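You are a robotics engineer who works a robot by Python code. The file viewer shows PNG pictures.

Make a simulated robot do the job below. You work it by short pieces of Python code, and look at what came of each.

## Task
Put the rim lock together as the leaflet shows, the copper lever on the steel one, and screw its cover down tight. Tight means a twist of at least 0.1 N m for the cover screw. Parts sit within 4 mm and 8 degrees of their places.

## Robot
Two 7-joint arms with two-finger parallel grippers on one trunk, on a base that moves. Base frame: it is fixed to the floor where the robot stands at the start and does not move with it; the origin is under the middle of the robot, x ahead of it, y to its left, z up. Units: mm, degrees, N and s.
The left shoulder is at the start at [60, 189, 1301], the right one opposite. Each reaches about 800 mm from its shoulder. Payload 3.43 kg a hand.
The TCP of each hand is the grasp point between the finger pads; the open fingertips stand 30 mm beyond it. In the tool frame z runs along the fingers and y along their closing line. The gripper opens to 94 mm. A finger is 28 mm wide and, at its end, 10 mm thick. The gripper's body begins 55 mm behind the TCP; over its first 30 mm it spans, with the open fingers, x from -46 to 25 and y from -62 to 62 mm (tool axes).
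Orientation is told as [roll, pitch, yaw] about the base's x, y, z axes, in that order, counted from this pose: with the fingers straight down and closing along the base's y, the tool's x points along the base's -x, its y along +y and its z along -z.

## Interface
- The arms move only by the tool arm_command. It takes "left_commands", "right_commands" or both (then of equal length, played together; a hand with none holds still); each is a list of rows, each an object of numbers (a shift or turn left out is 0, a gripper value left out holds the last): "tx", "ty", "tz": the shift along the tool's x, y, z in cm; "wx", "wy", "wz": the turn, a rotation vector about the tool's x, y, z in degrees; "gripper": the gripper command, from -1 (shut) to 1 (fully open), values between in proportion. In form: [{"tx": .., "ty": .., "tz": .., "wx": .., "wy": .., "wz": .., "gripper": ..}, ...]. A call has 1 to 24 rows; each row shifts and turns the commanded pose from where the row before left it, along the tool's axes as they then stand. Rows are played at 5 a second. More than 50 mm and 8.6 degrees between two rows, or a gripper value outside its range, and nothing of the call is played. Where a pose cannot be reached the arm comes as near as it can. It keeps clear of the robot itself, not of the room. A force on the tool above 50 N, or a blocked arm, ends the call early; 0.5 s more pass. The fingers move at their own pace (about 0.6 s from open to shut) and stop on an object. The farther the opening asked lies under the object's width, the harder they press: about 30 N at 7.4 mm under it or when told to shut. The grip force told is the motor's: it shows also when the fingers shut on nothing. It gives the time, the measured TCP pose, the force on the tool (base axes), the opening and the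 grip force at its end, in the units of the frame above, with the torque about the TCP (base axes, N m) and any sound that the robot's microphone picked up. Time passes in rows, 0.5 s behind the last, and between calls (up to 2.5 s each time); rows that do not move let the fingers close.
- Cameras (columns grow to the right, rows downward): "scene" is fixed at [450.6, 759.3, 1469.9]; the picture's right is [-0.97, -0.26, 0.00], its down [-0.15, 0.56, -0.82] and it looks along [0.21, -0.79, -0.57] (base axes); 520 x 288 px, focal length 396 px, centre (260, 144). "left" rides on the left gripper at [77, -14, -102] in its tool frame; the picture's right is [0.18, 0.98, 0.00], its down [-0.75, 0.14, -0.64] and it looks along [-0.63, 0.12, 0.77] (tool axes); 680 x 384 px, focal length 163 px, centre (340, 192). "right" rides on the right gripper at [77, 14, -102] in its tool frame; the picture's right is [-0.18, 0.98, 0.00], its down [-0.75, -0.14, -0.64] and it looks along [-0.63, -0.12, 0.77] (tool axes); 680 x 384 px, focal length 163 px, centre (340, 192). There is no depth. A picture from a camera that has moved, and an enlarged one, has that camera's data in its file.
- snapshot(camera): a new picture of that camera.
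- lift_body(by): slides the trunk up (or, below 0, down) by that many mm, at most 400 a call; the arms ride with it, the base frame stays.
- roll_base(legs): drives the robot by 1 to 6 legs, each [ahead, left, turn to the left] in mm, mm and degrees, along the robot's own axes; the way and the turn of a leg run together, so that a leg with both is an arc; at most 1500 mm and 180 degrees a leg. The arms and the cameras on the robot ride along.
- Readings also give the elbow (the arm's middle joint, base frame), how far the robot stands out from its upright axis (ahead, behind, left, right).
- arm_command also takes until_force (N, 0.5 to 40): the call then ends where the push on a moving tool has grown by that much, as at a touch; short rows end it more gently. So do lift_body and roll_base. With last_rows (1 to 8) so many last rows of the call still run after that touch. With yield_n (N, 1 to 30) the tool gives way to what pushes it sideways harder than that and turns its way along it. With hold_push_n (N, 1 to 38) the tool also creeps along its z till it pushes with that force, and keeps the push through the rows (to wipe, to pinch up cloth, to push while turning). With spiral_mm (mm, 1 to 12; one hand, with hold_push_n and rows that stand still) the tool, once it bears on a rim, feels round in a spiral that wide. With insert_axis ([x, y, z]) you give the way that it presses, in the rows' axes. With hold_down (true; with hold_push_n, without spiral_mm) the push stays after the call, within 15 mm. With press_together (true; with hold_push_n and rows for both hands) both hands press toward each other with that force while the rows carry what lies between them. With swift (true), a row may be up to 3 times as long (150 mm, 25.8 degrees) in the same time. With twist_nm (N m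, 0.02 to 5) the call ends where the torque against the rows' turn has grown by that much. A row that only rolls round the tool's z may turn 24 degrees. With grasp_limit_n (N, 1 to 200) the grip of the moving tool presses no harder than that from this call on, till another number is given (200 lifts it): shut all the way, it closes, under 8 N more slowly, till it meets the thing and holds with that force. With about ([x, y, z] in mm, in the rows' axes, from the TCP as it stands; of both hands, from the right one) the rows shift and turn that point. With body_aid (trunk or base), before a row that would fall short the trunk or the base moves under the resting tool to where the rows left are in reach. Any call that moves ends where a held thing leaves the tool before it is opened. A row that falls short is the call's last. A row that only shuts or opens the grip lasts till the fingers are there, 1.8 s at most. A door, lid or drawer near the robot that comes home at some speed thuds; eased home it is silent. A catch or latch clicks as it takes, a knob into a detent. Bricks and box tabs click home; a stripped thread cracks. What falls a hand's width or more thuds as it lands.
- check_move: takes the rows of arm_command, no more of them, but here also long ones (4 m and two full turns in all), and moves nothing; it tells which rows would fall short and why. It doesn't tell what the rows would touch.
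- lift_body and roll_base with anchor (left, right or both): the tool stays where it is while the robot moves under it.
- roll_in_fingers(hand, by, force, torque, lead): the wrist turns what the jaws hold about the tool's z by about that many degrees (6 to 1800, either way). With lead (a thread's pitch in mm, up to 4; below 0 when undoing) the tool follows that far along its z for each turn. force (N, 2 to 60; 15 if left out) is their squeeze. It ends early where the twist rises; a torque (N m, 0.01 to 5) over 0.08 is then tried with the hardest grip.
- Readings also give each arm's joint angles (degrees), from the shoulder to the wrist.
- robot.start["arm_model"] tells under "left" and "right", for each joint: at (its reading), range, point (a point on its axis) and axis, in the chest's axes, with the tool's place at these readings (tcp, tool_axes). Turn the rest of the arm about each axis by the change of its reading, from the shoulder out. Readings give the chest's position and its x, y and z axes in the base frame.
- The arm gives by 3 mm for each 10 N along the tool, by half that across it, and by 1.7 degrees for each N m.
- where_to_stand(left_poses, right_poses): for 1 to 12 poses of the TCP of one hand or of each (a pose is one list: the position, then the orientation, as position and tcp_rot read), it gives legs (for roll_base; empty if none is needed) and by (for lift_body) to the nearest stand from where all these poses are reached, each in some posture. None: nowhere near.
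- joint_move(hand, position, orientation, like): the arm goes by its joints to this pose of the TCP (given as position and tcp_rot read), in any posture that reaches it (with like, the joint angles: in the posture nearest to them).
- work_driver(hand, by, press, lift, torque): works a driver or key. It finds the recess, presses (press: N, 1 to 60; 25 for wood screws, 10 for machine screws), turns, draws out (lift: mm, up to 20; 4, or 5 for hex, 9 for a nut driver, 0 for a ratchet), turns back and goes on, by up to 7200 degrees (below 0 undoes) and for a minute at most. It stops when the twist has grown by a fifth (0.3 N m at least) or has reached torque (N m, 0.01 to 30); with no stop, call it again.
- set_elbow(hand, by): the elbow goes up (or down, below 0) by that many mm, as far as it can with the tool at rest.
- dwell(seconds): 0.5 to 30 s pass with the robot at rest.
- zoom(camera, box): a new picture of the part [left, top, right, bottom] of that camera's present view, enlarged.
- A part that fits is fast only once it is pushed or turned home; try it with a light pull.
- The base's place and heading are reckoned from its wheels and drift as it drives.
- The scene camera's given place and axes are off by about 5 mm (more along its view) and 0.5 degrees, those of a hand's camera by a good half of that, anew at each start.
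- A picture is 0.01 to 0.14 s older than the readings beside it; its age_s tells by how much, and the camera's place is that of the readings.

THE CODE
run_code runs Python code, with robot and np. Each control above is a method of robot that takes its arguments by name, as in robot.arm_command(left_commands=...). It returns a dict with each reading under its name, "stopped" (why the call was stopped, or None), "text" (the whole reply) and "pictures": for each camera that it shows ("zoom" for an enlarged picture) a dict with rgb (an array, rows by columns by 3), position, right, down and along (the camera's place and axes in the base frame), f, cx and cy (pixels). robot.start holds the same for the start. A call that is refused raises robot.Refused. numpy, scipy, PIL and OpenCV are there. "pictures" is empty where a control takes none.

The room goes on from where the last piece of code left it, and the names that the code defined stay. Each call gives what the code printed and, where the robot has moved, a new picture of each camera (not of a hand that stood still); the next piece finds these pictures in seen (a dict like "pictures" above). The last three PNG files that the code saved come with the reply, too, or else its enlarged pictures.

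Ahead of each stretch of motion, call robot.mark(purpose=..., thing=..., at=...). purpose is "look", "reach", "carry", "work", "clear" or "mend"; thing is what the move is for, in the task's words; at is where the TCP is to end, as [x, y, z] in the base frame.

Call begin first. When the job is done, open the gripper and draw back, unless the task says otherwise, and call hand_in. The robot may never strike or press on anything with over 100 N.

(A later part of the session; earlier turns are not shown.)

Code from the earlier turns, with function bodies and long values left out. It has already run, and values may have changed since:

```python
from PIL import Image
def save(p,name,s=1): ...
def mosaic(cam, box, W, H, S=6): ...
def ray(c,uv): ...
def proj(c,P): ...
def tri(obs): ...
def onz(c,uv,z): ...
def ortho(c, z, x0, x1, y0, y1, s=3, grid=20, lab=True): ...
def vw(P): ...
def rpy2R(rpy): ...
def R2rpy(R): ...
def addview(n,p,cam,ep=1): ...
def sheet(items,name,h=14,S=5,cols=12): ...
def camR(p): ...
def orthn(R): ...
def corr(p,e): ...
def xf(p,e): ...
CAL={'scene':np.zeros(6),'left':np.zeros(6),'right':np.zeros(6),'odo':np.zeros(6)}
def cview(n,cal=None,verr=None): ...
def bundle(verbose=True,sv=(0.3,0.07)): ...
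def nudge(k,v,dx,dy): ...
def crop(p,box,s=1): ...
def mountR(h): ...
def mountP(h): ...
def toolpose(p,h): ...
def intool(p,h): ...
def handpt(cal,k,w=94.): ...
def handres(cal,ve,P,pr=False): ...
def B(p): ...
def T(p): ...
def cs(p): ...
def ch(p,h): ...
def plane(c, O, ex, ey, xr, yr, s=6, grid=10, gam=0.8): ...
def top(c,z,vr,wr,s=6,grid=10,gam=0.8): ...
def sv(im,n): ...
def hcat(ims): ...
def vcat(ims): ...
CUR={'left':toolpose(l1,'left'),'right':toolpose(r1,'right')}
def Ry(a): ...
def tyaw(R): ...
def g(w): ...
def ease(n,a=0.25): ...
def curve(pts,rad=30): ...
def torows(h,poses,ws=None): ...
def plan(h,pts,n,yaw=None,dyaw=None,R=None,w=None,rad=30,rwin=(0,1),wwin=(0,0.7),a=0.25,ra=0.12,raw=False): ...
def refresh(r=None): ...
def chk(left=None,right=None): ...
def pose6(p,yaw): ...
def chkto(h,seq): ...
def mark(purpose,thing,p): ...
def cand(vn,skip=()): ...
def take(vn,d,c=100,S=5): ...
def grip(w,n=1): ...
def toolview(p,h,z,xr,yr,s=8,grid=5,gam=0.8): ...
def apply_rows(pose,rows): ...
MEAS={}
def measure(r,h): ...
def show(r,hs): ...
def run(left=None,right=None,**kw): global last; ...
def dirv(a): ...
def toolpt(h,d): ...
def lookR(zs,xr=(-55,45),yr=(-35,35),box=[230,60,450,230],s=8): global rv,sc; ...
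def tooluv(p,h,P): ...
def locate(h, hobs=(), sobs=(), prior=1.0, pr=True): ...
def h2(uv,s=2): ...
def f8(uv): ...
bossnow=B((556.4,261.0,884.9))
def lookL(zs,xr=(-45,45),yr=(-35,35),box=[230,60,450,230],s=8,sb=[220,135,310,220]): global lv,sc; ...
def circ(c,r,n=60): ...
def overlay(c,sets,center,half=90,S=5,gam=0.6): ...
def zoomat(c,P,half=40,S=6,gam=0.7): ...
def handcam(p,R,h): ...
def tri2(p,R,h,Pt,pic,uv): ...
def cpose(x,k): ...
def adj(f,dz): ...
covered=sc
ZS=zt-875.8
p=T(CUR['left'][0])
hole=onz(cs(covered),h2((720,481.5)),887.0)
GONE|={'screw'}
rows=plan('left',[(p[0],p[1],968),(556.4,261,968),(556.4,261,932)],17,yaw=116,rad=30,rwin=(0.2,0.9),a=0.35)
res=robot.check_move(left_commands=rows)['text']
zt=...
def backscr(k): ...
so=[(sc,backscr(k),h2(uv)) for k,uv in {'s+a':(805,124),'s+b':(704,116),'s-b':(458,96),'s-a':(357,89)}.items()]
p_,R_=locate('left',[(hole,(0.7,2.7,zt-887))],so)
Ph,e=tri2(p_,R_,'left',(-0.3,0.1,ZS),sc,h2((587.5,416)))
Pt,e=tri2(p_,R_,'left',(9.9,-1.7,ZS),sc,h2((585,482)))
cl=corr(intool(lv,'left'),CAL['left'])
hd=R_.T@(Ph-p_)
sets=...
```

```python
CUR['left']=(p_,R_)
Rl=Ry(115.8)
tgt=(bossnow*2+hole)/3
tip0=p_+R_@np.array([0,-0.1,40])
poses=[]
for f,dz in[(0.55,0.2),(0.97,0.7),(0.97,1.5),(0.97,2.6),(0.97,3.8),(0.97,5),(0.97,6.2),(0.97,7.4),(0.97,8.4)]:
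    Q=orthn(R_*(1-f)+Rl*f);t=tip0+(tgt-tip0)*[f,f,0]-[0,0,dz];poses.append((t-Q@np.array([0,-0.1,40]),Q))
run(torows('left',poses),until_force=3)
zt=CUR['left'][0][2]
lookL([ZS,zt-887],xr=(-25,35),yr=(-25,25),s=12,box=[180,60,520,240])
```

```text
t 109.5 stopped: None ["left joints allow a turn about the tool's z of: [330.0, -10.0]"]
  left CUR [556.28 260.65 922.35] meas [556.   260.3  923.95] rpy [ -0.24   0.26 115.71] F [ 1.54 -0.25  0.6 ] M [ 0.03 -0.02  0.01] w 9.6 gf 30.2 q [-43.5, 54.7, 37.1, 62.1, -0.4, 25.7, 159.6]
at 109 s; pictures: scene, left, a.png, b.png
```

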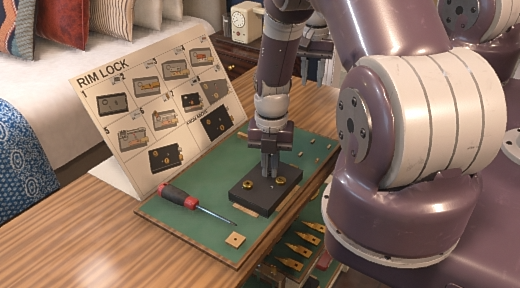

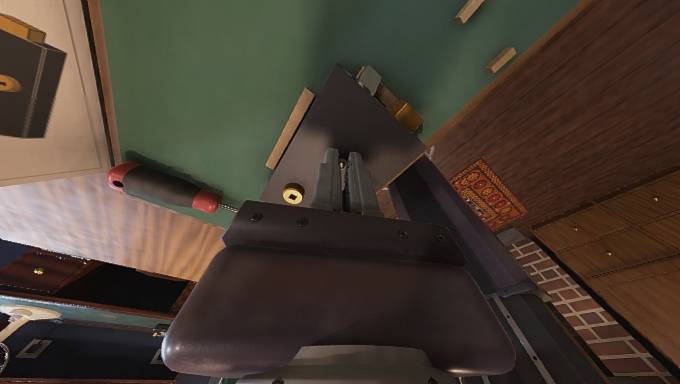

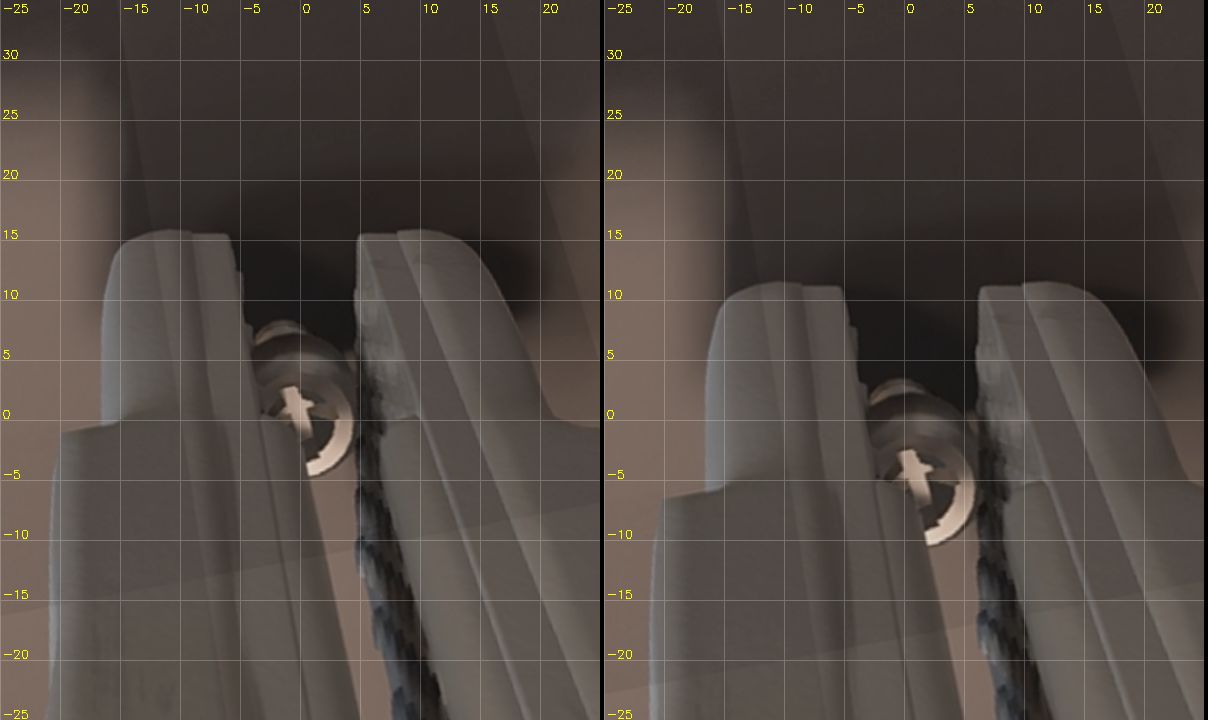

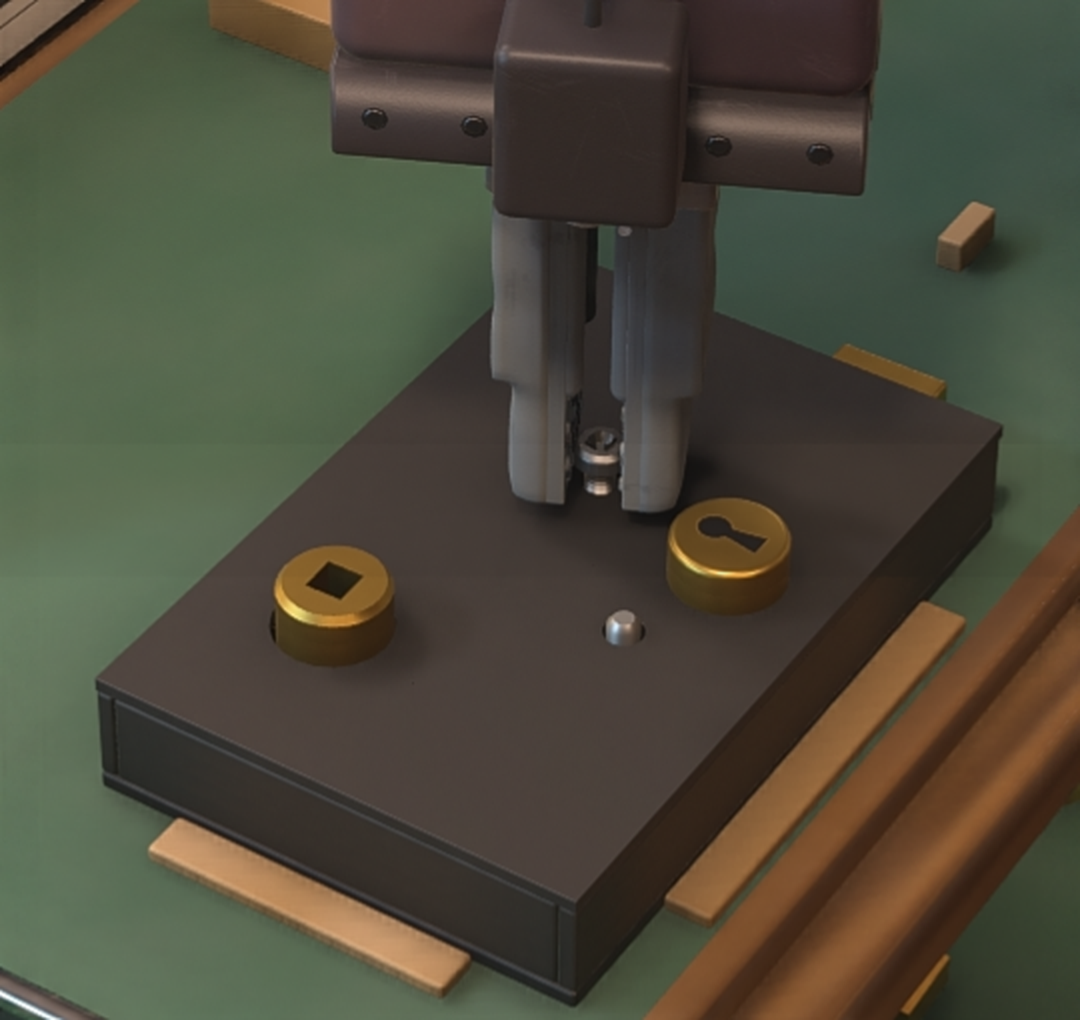

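```python
def headz(uv,pic=None):
    o,d=ray(cs(pic or sc),h2(uv));n=np.array([d[0],d[1],0]);t=((bossnow-o)@n)/(d@n);return T(o+d*t)
print('head top',headz((600,439.5)))
mark('work','cover screw',(556.4,261,917.5))
run([{'wz':10}]+[{'wz':23} for _ in range(13)]+[{'wz':11}],hold_push_n=4,twist_nm=0.12)
zt=CUR['left'][0][2]
lookL([ZS,zt-887],xr=(-25,35),yr=(-25,25),s=12,box=[180,60,520,240])
```

```text
head top [556.32 260.95 897.93]
t 112.9 stopped: None ["left joints allow a turn about the tool's z of: [10.0, -330.0]"]
  left CUR [556.17 260.58 922.43] meas [555.92 260.41 922.62] rpy [ -0.39   0.2  155.55] F [3.37 0.95 2.3 ] M [ 0.02 -0.07  0.01] w 9.6 gf 30.5 q [-43.6, 56.1, 34.8, 63.6, -0.9, 25.4, -160.0]
at 113 s; pictures: scene, left, a.png, b.png
```

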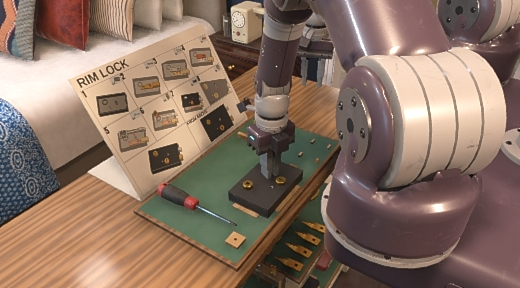

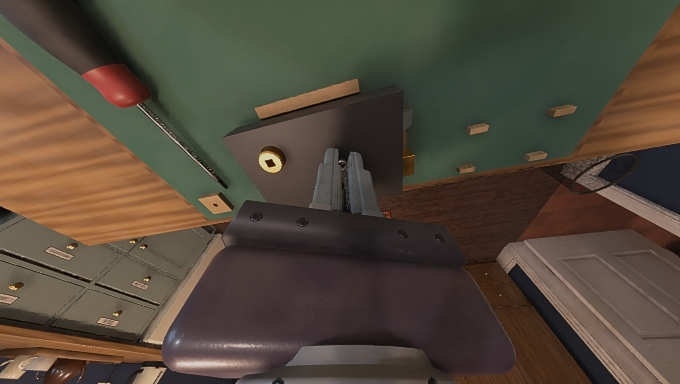

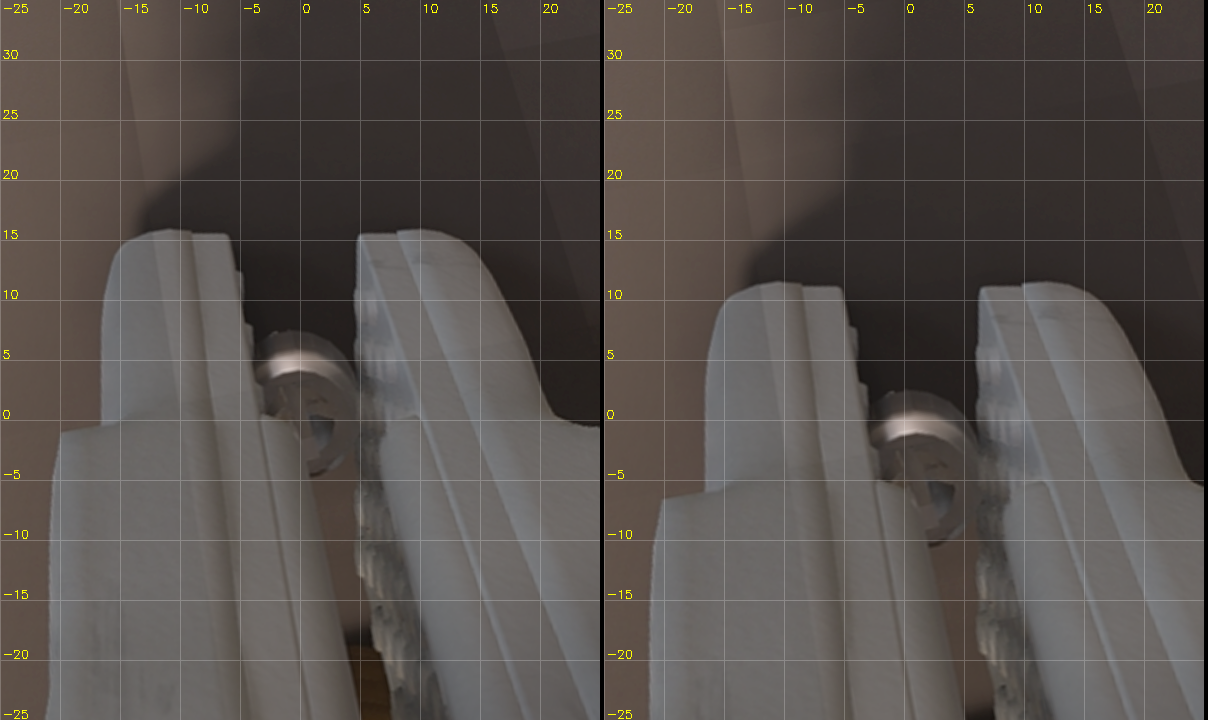

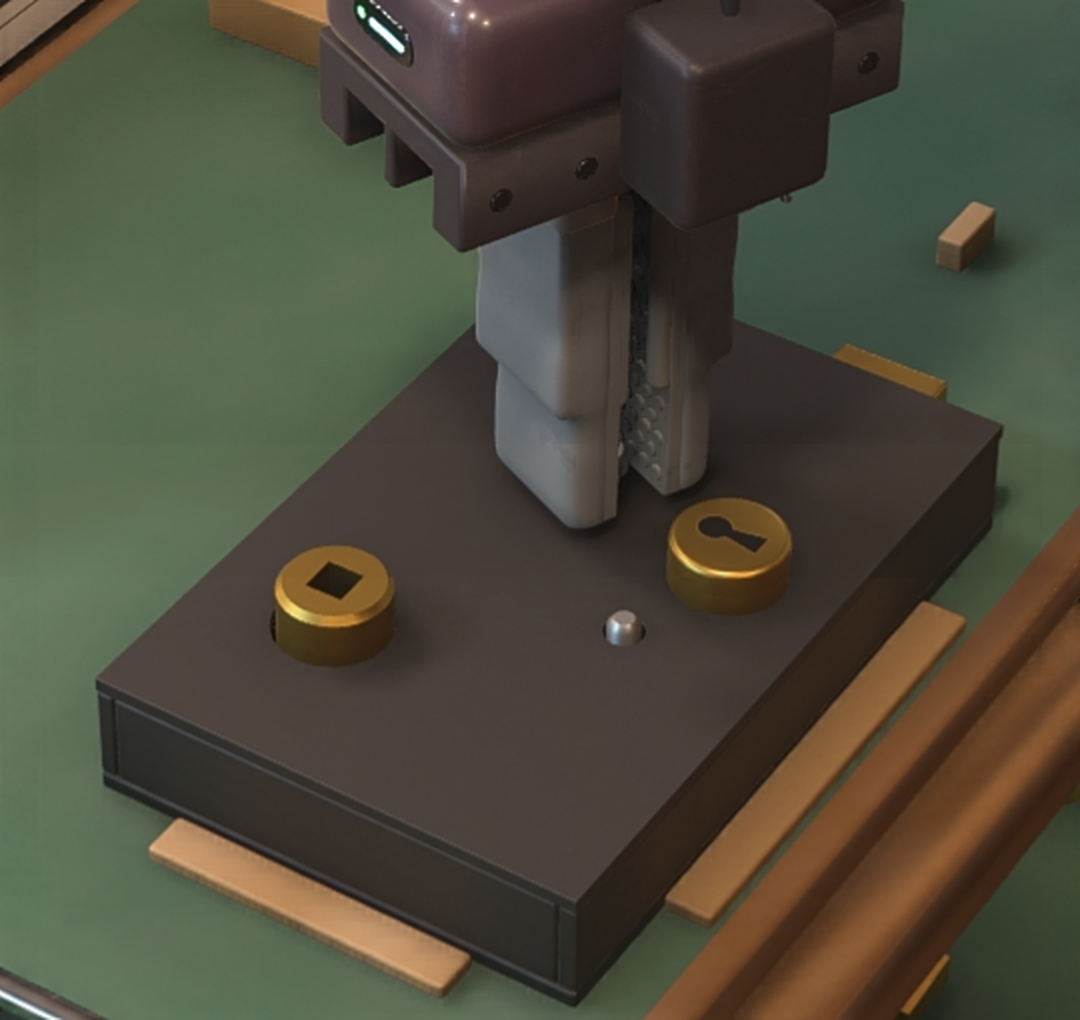

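```python
def shiftrow(h,d):
    t=CUR[h][1].T@B(d)/10;return dict(tx=float(t[0]),ty=float(t[1]),tz=float(t[2]))
back=[{'wz':-23.5} for _ in range(13)]+[{'wz':-8.5}]
run(grip(14.5)+[dict(shiftrow('left',(0.5,0.15,0.3)),wz=-6)]+back)
zt=CUR['left'][0][2]
lookL([ZS],xr=(-15,25),yr=(-20,20),s=14,box=[280,120,400,200],sb=[220,135,307,184])
sv(zoomat(cs(sc),bossnow+[0,0,8],35,10),'c.png')
```

```text
t 116.5 stopped: None ["left joints allow a turn about the tool's z of: [330.0, -10.0]"]
  left CUR [555.06 260.78 920.67] meas [555.06 260.78 920.67] rpy [ -0.34  -0.24 116.24] F [-0.36  0.83  0.1 ] M [ 0.    0.   -0.02] w 14.8 gf 0.0 q [-43.6, 56.3, 34.6, 63.6, -0.9, 25.5, 160.6]
at 117 s; pictures: scene, left, a.png, b.png, c.png
```

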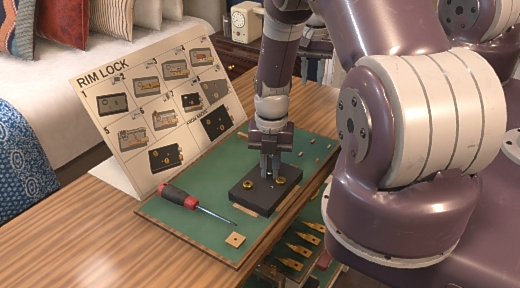

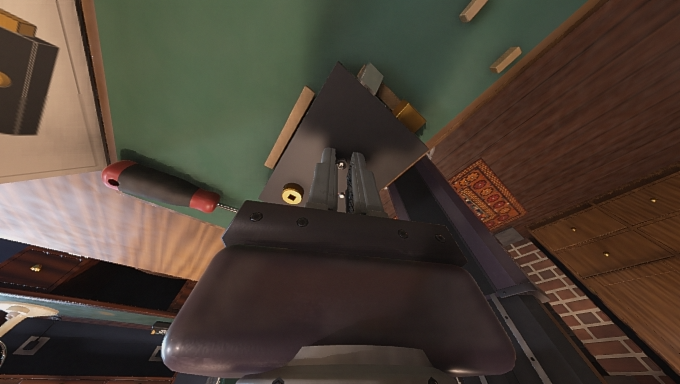

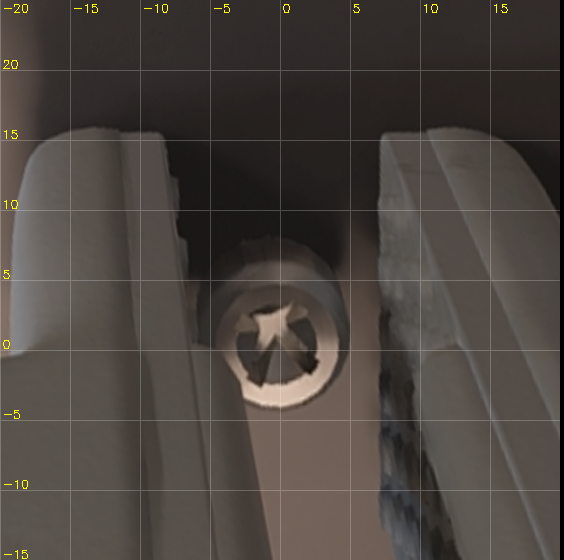

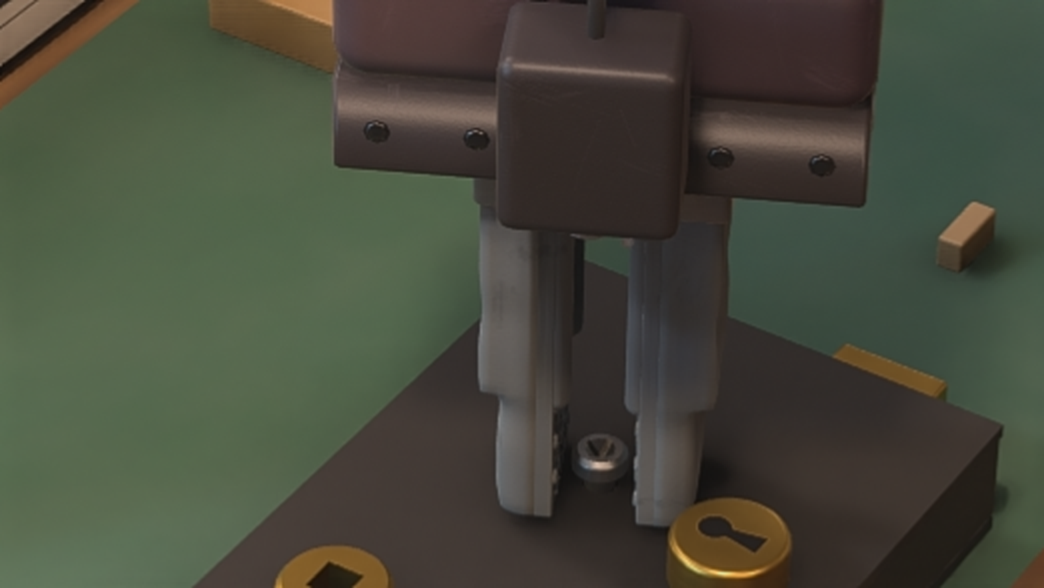

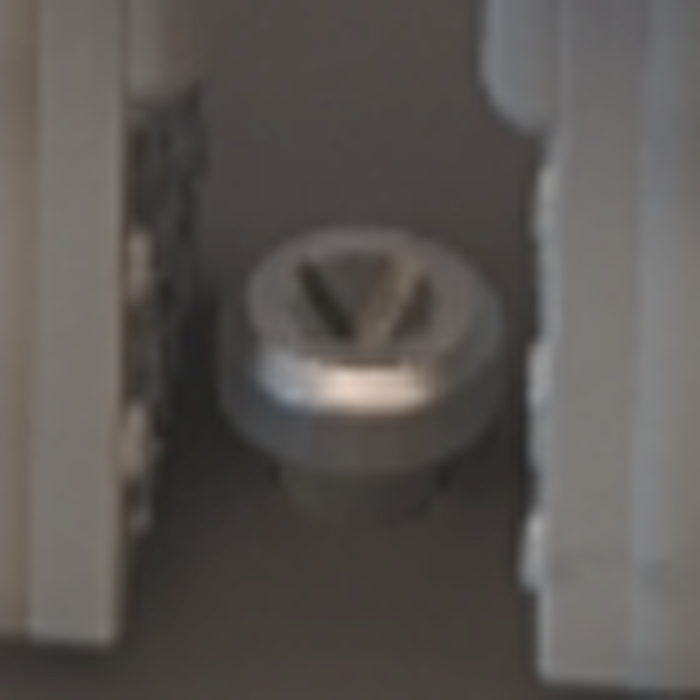

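```python
print(headz((601,448)))
fwd=[{'wz':10}]+[{'wz':23} for _ in range(13)]+[{'wz':11}]
run([{'tz':-0.12,'ty':-0.03,'tx':0.05},{'gripper':-1}])
run(fwd,hold_push_n=3,twist_nm=0.15)
lookL([ZS],xr=(-15,25),yr=(-20,20),s=14,box=[280,120,400,200],sb=[220,135,307,184])
```

```text
[556.13 260.84 895.84]
t 117.3 stopped: None ["left joints allow a turn about the tool's z of: [330.0, -10.0]"]
  left CUR [555.81 260.6  922.07] meas [556.43 260.94 922.54] rpy [ -0.21  -0.24 115.97] F [-0.85  0.05 -0.4 ] M [-0.02  0.04  0.04] w 9.6 gf 29.8 q [-43.5, 56.3, 34.4, 63.6, -0.9, 25.9, 160.4]
t 120.8 stopped: None ["left joints allow a turn about the tool's z of: [10.0, -330.0]"]
  left CUR [555.56 260.69 921.98] meas [554.97 260.88 921.78] rpy [ -0.22  -0.24 155.48] F [-1.87 -1.73  2.8 ] M [-0.05  0.   -0.03] w 9.6 gf 30.7 q [-43.5, 57.2, 33.0, 64.4, -0.4, 25.7, -160.7]
at 121 s; pictures: scene, left, a.png, b.png
```

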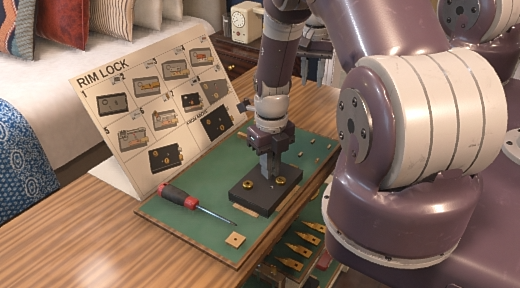

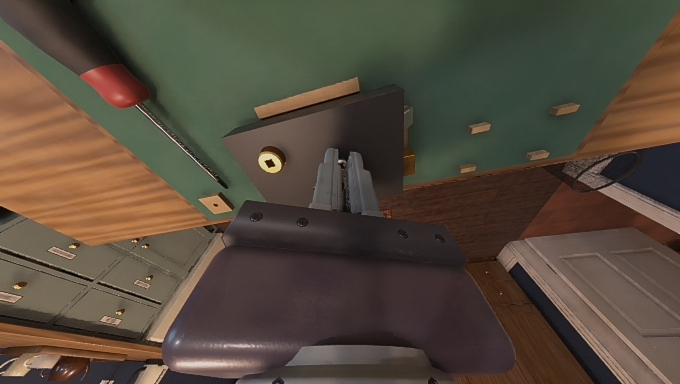

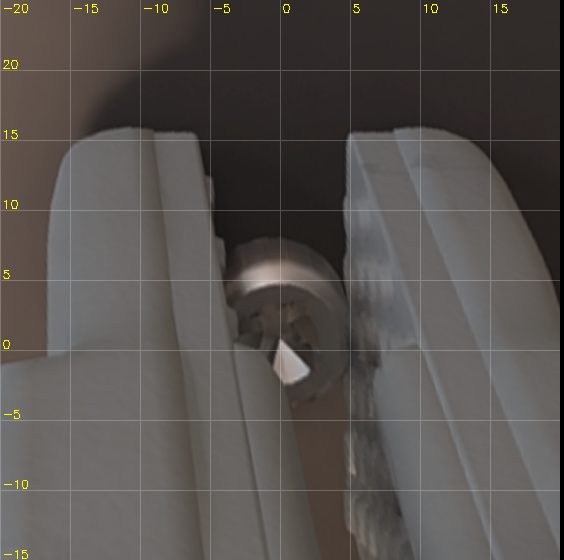

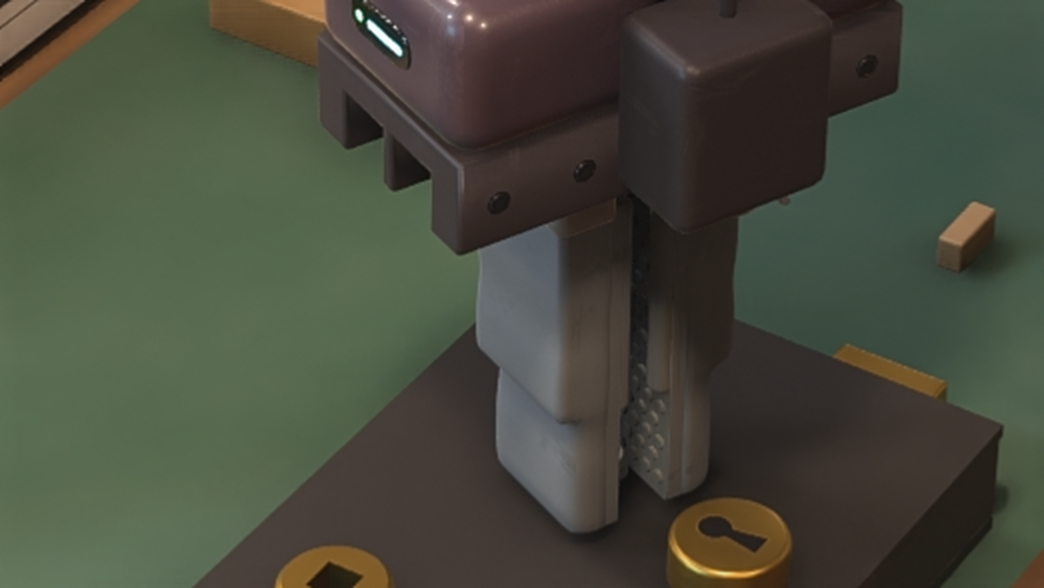

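```python
def windback(d):
    run(grip(14.5)+[dict(shiftrow('left',d),wz=-6)]+back)
    lookL([ZS],xr=(-15,25),yr=(-20,20),s=14,box=[280,120,400,200],sb=[220,135,307,184])
    a=np.array(Image.open('a.png'))
    sv(hcat([a,overlay(cs(sc),[(np.array([[bossnow[0],bossnow[1],z] for z in range(887,899)]),(255,0,0))],bossnow+[0,0,8],28,10)]),'a.png')
windback((-0.2,-0.15,1.0))
```

```text
t 124.4 stopped: None ["left joints allow a turn about the tool's z of: [330.0, -10.0]"]
  left CUR [555.67 260.42 922.58] meas [556.41 260.14 921.64] rpy [ -0.25  -0.03 116.08] F [ 0.1   0.03 -0.1 ] M [0.   0.   0.01] w 14.7 gf 0.1 q [-43.5, 57.0, 33.3, 64.3, -0.5, 25.2, 160.0]
at 124 s; pictures: scene, left, b.png, a.png
```

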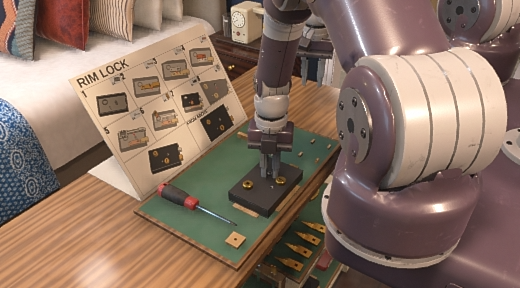

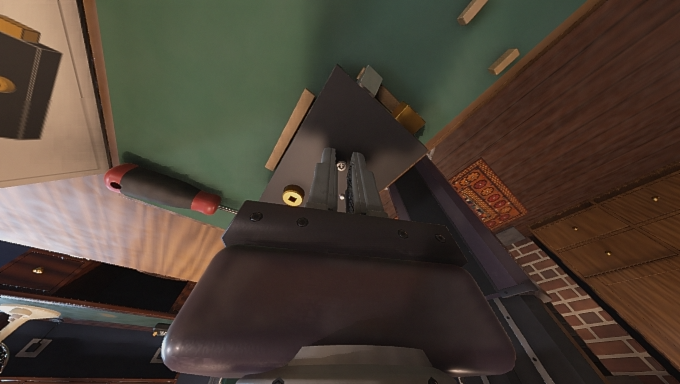

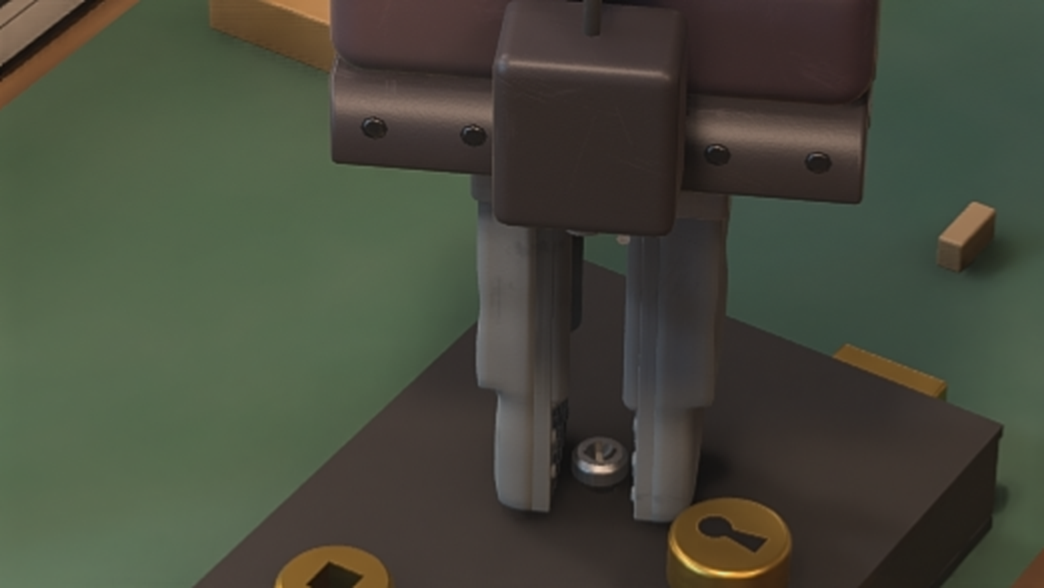

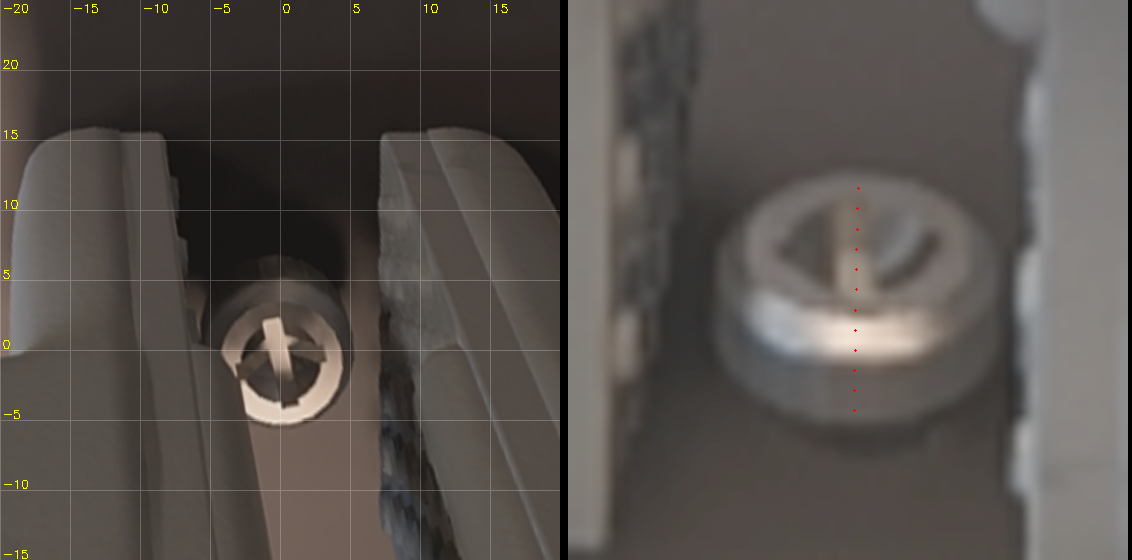

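```python
def stroke(dx,dy,dz,up=0.6):
    run([{'tx':dx/10,'ty':dy/10,'tz':dz/10},{'gripper':-1}])
    r=run(fwd,hold_push_n=3,twist_nm=0.15)
    if not r['stopped']: windback((0,0,up))
    else: lookL([ZS],xr=(-15,25),yr=(-20,20),s=14,box=[280,120,400,200],sb=[220,135,307,184])
stroke(-0.9,0.05,0)
```

```text
t 125.0 stopped: None ["left joints allow a turn about the tool's z of: [330.0, -10.0]"]
  left CUR [555.46 260.97 922.04] meas [556.   260.44 920.79] rpy [ -0.24  -0.1  115.9 ] F [ 0.14 -2.47 -0.2 ] M [-0.03  0.03 -0.04] w 9.8 gf 30.0 q [-43.4, 56.8, 33.5, 64.6, -0.5, 25.0, 159.8]
t 128.5 stopped: None ["left joints allow a turn about the tool's z of: [10.0, -330.0]"]
  left CUR [555.42 261.26 921.41] meas [555.31 261.93 919.92] rpy [  0.1   -0.01 155.4 ] F [ 0.12 -2.06  3.1 ] M [-0.06 -0.04  0.02] w 9.8 gf 29.9 q [-43.3, 57.3, 32.7, 65.1, 0.3, 24.7, -161.5]
t 132.4 stopped: None ["left joints allow a turn about the tool's z of: [330.0, -10.0]"]
  left CUR [555.38 261.2  921.31] meas [555.29 261.07 919.69] rpy [ -0.17  -0.25 115.92] F [-0.33 -0.94  0.3 ] M [-0.02 -0.02  0.01] w 15.0 gf 0.1 q [-43.5, 57.4, 32.8, 64.7, -0.5, 25.2, 159.8]
at 132 s; pictures: scene, b.png, a.png
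```

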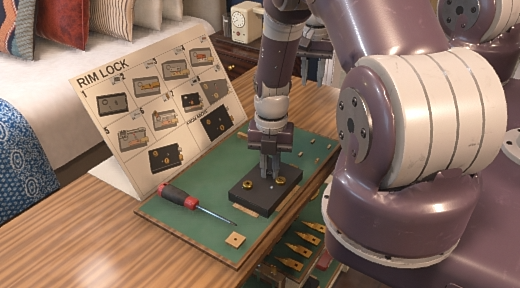

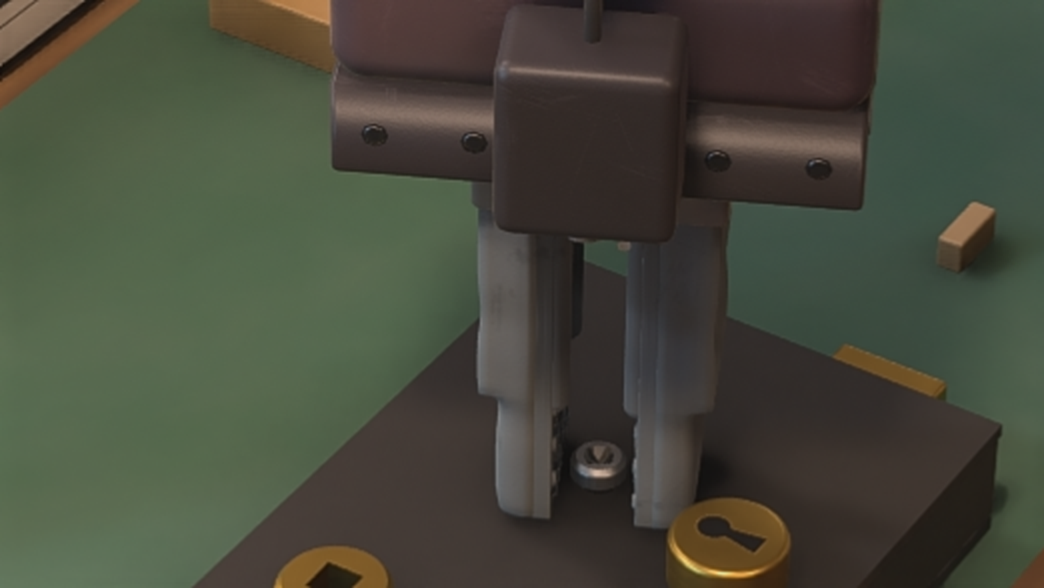

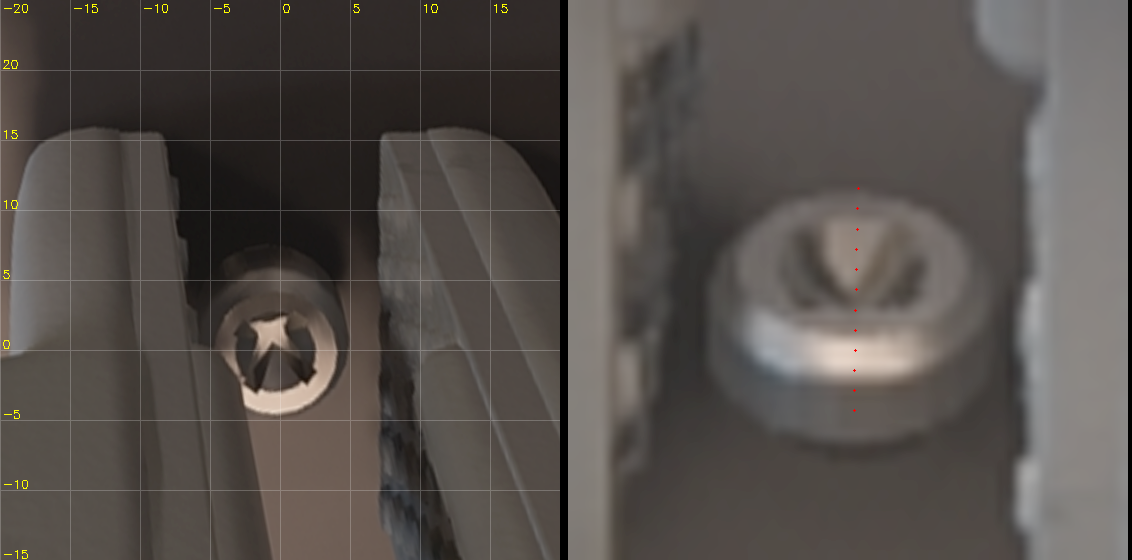

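```python
stroke(0,-0.15,-0.4,up=0.8)
```

```text
t 133.0 stopped: None ["left joints allow a turn about the tool's z of: [330.0, -10.0]"]
  left CUR [555.49 261.27 921.11] meas [555.45 261.28 919.7 ] rpy [ -0.14  -0.24 115.86] F [-0.04 -1.9  -0.3 ] M [-0.03  0.   -0.05] w 9.9 gf 29.4 q [-43.4, 57.3, 32.8, 64.8, -0.4, 25.1, 159.7]
t 136.5 stopped: None ["left joints allow a turn about the tool's z of: [10.0, -330.0]"]
  left CUR [555.75 261.15 920.71] meas [556.36 260.87 919.77] rpy [ -0.04   0.11 155.48] F [ 0.93 -2.64  3.6 ] M [-0.04 -0.03 -0.02] w 9.9 gf 29.8 q [-43.4, 57.7, 32.1, 65.5, 0.0, 24.5, -161.1]
t 140.1 stopped: None ["left joints allow a turn about the tool's z of: [330.0, -10.0]"]
  left CUR [556.63 261.75 919.23] meas [556.63 261.75 919.23] rpy [  0.     0.18 115.87] F [ 0.81 -0.59  0.2 ] M [ 0.02  0.02 -0.01] w 14.8 gf 0.0 q [-43.1, 57.5, 32.5, 65.3, 0.3, 24.5, 158.8]
at 140 s; pictures: scene, b.png, a.png
```

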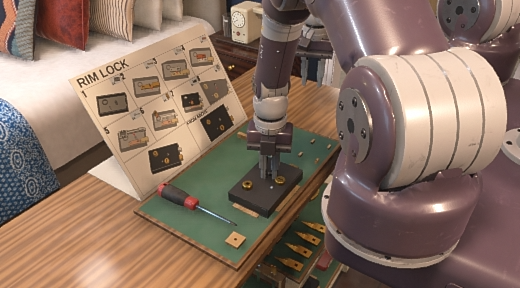

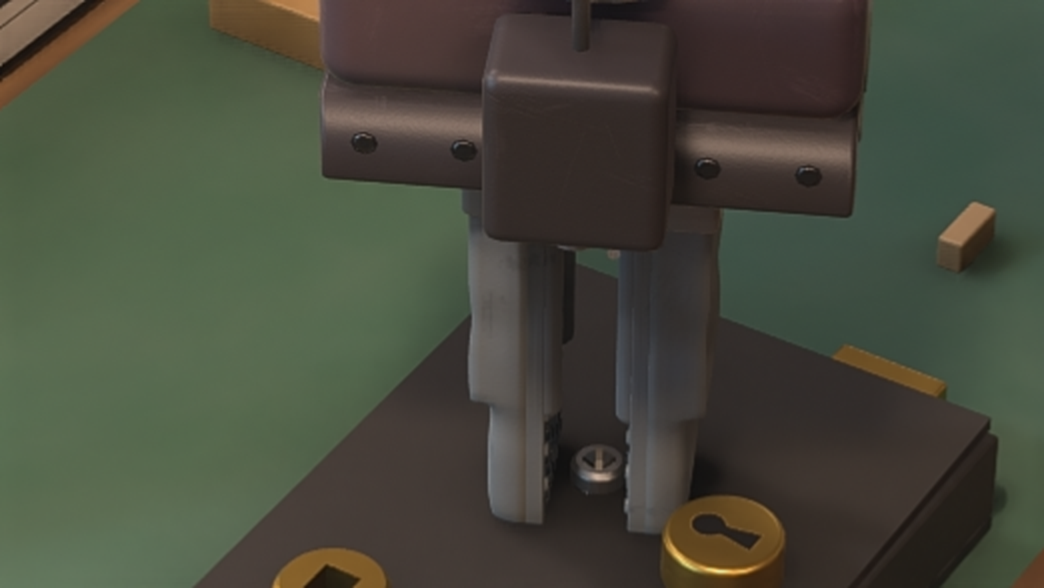

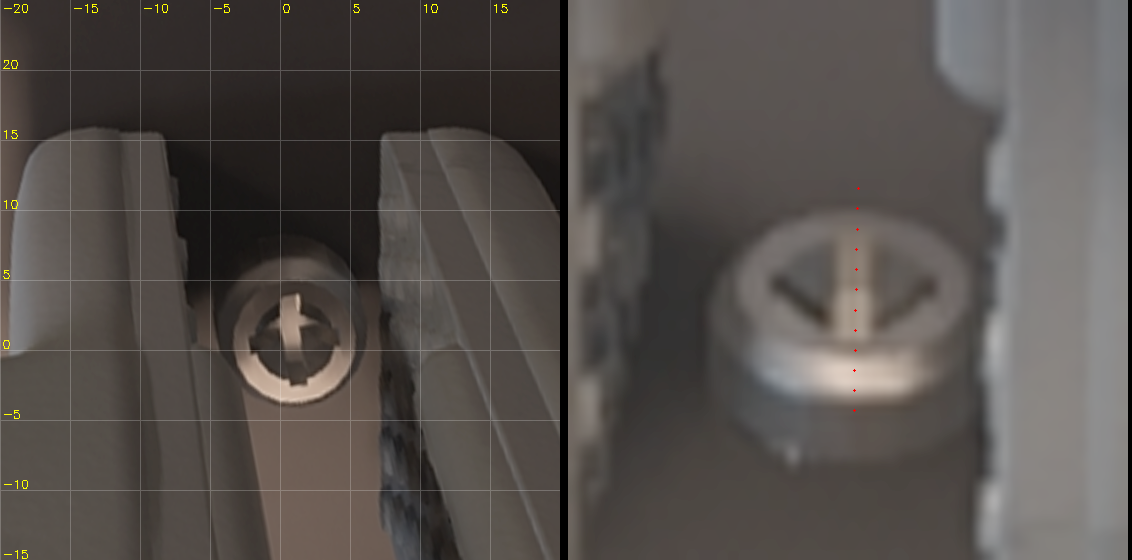

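```python
sc2=mosaic('scene',[220,135,310,220],520,288);save(sc2,'b.png',2)
lv=mosaic('left',[240,40,450,220],680,384)
Image.fromarray((255*(lv['rgb']/255.)**0.6).astype(np.uint8)).save('a.png')
so=[(sc,backscr(k),h2(uv)) for k,uv in {'s+a':(808,175),'s+b':(707,168),'s-b':(463,150),'s-a':(363,142)}.items()]
headnow=B(headz((599,459)));print(T(headnow))
p_,R_=locate('left',[(headnow,(0.5,1.0,ZS))],so)
```

```text
[556.43 261.02 893.11]
located [556.93 262.21 918.72] [  0.02   0.19 115.87] res [ 0.2 -0.  -0.   0.1  0.  -0.1  0.1 -0.2  0.4  0. ]
at 140 s; pictures: b.png, a.png
```

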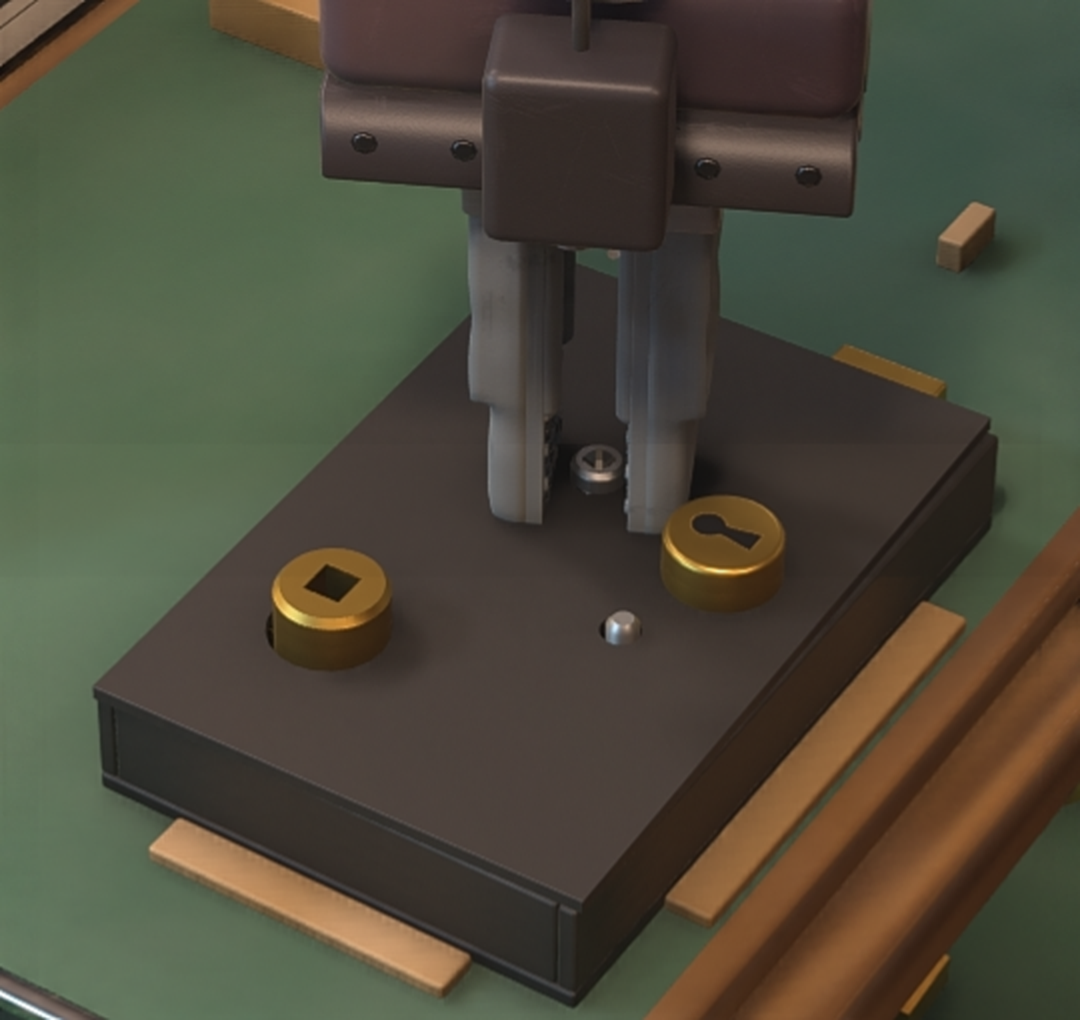

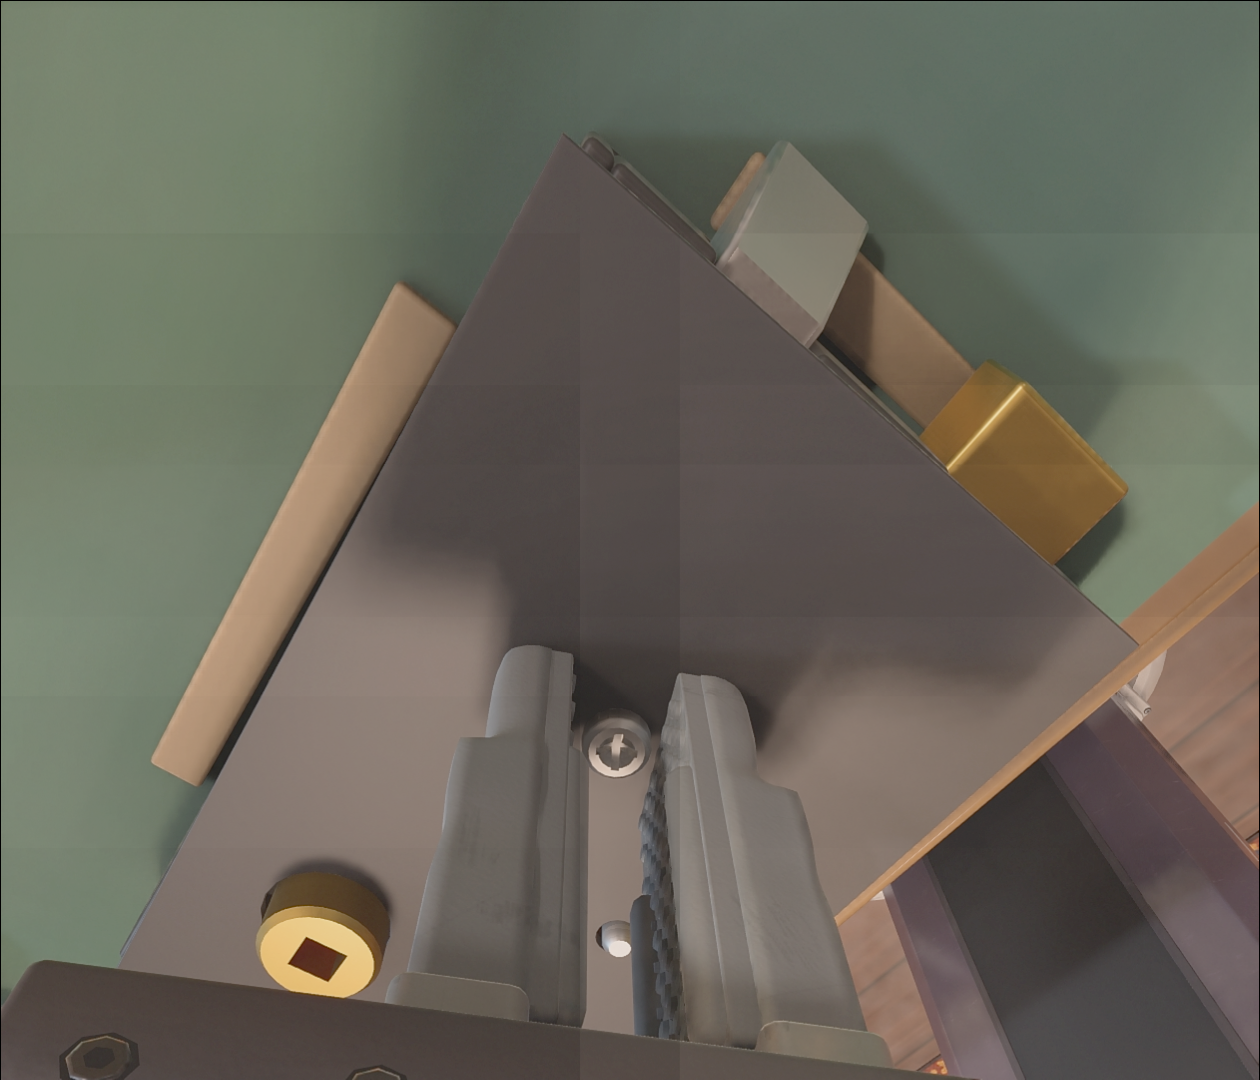

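```python
CUR['left']=(p_,R_)
def stroke(dx,dy,dz,up=0.6,tw=0.15):
    run([{'tx':dx/10,'ty':dy/10,'tz':dz/10},{'gripper':-1}])
    r=run(fwd,twist_nm=tw)
    if not r['stopped']: windback((0,0,up))
    else: lookL([ZS],xr=(-15,25),yr=(-20,20),s=14,box=[280,120,400,200],sb=[220,135,310,220])
stroke(0.6,0.85,-1.3,up=0.7)
```

```text
t 140.8 stopped: None ["left joints allow a turn about the tool's z of: [330.0, -10.0]"]
  left CUR [556.14 261.09 919.95] meas [555.48 260.59 919.78] rpy [ -0.31  -0.1  115.7 ] F [0.63 1.66 0.4 ] M [ 0.03 -0.02  0.02] w 9.6 gf 29.8 q [-43.5, 57.4, 32.4, 65.3, -0.7, 24.7, 159.9]
t 144.2 stopped: None ["left joints allow a turn about the tool's z of: [10.0, -330.0]"]
  left CUR [555.94 260.85 919.88] meas [555.48 260.29 919.74] rpy [ -0.49   0.08 155.93] F [ 1.81  1.93 -0.6 ] M [-0.   -0.09  0.01] w 9.6 gf 30.3 q [-43.7, 58.0, 31.2, 66.1, -1.2, 24.6, -159.3]
t 147.8 stopped: None ["left joints allow a turn about the tool's z of: [330.0, -10.0]"]
  left CUR [555.65 260.75 920.9 ] meas [554.96 260.51 921.64] rpy [ -0.21   0.05 116.07] F [-0.41  0.29 -0.7 ] M [-0.02  0.   -0.01] w 14.6 gf 0.0 q [-43.5, 57.3, 32.1, 66.0, -0.4, 24.5, 159.9]
at 148 s; pictures: scene, b.png, a.png
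```

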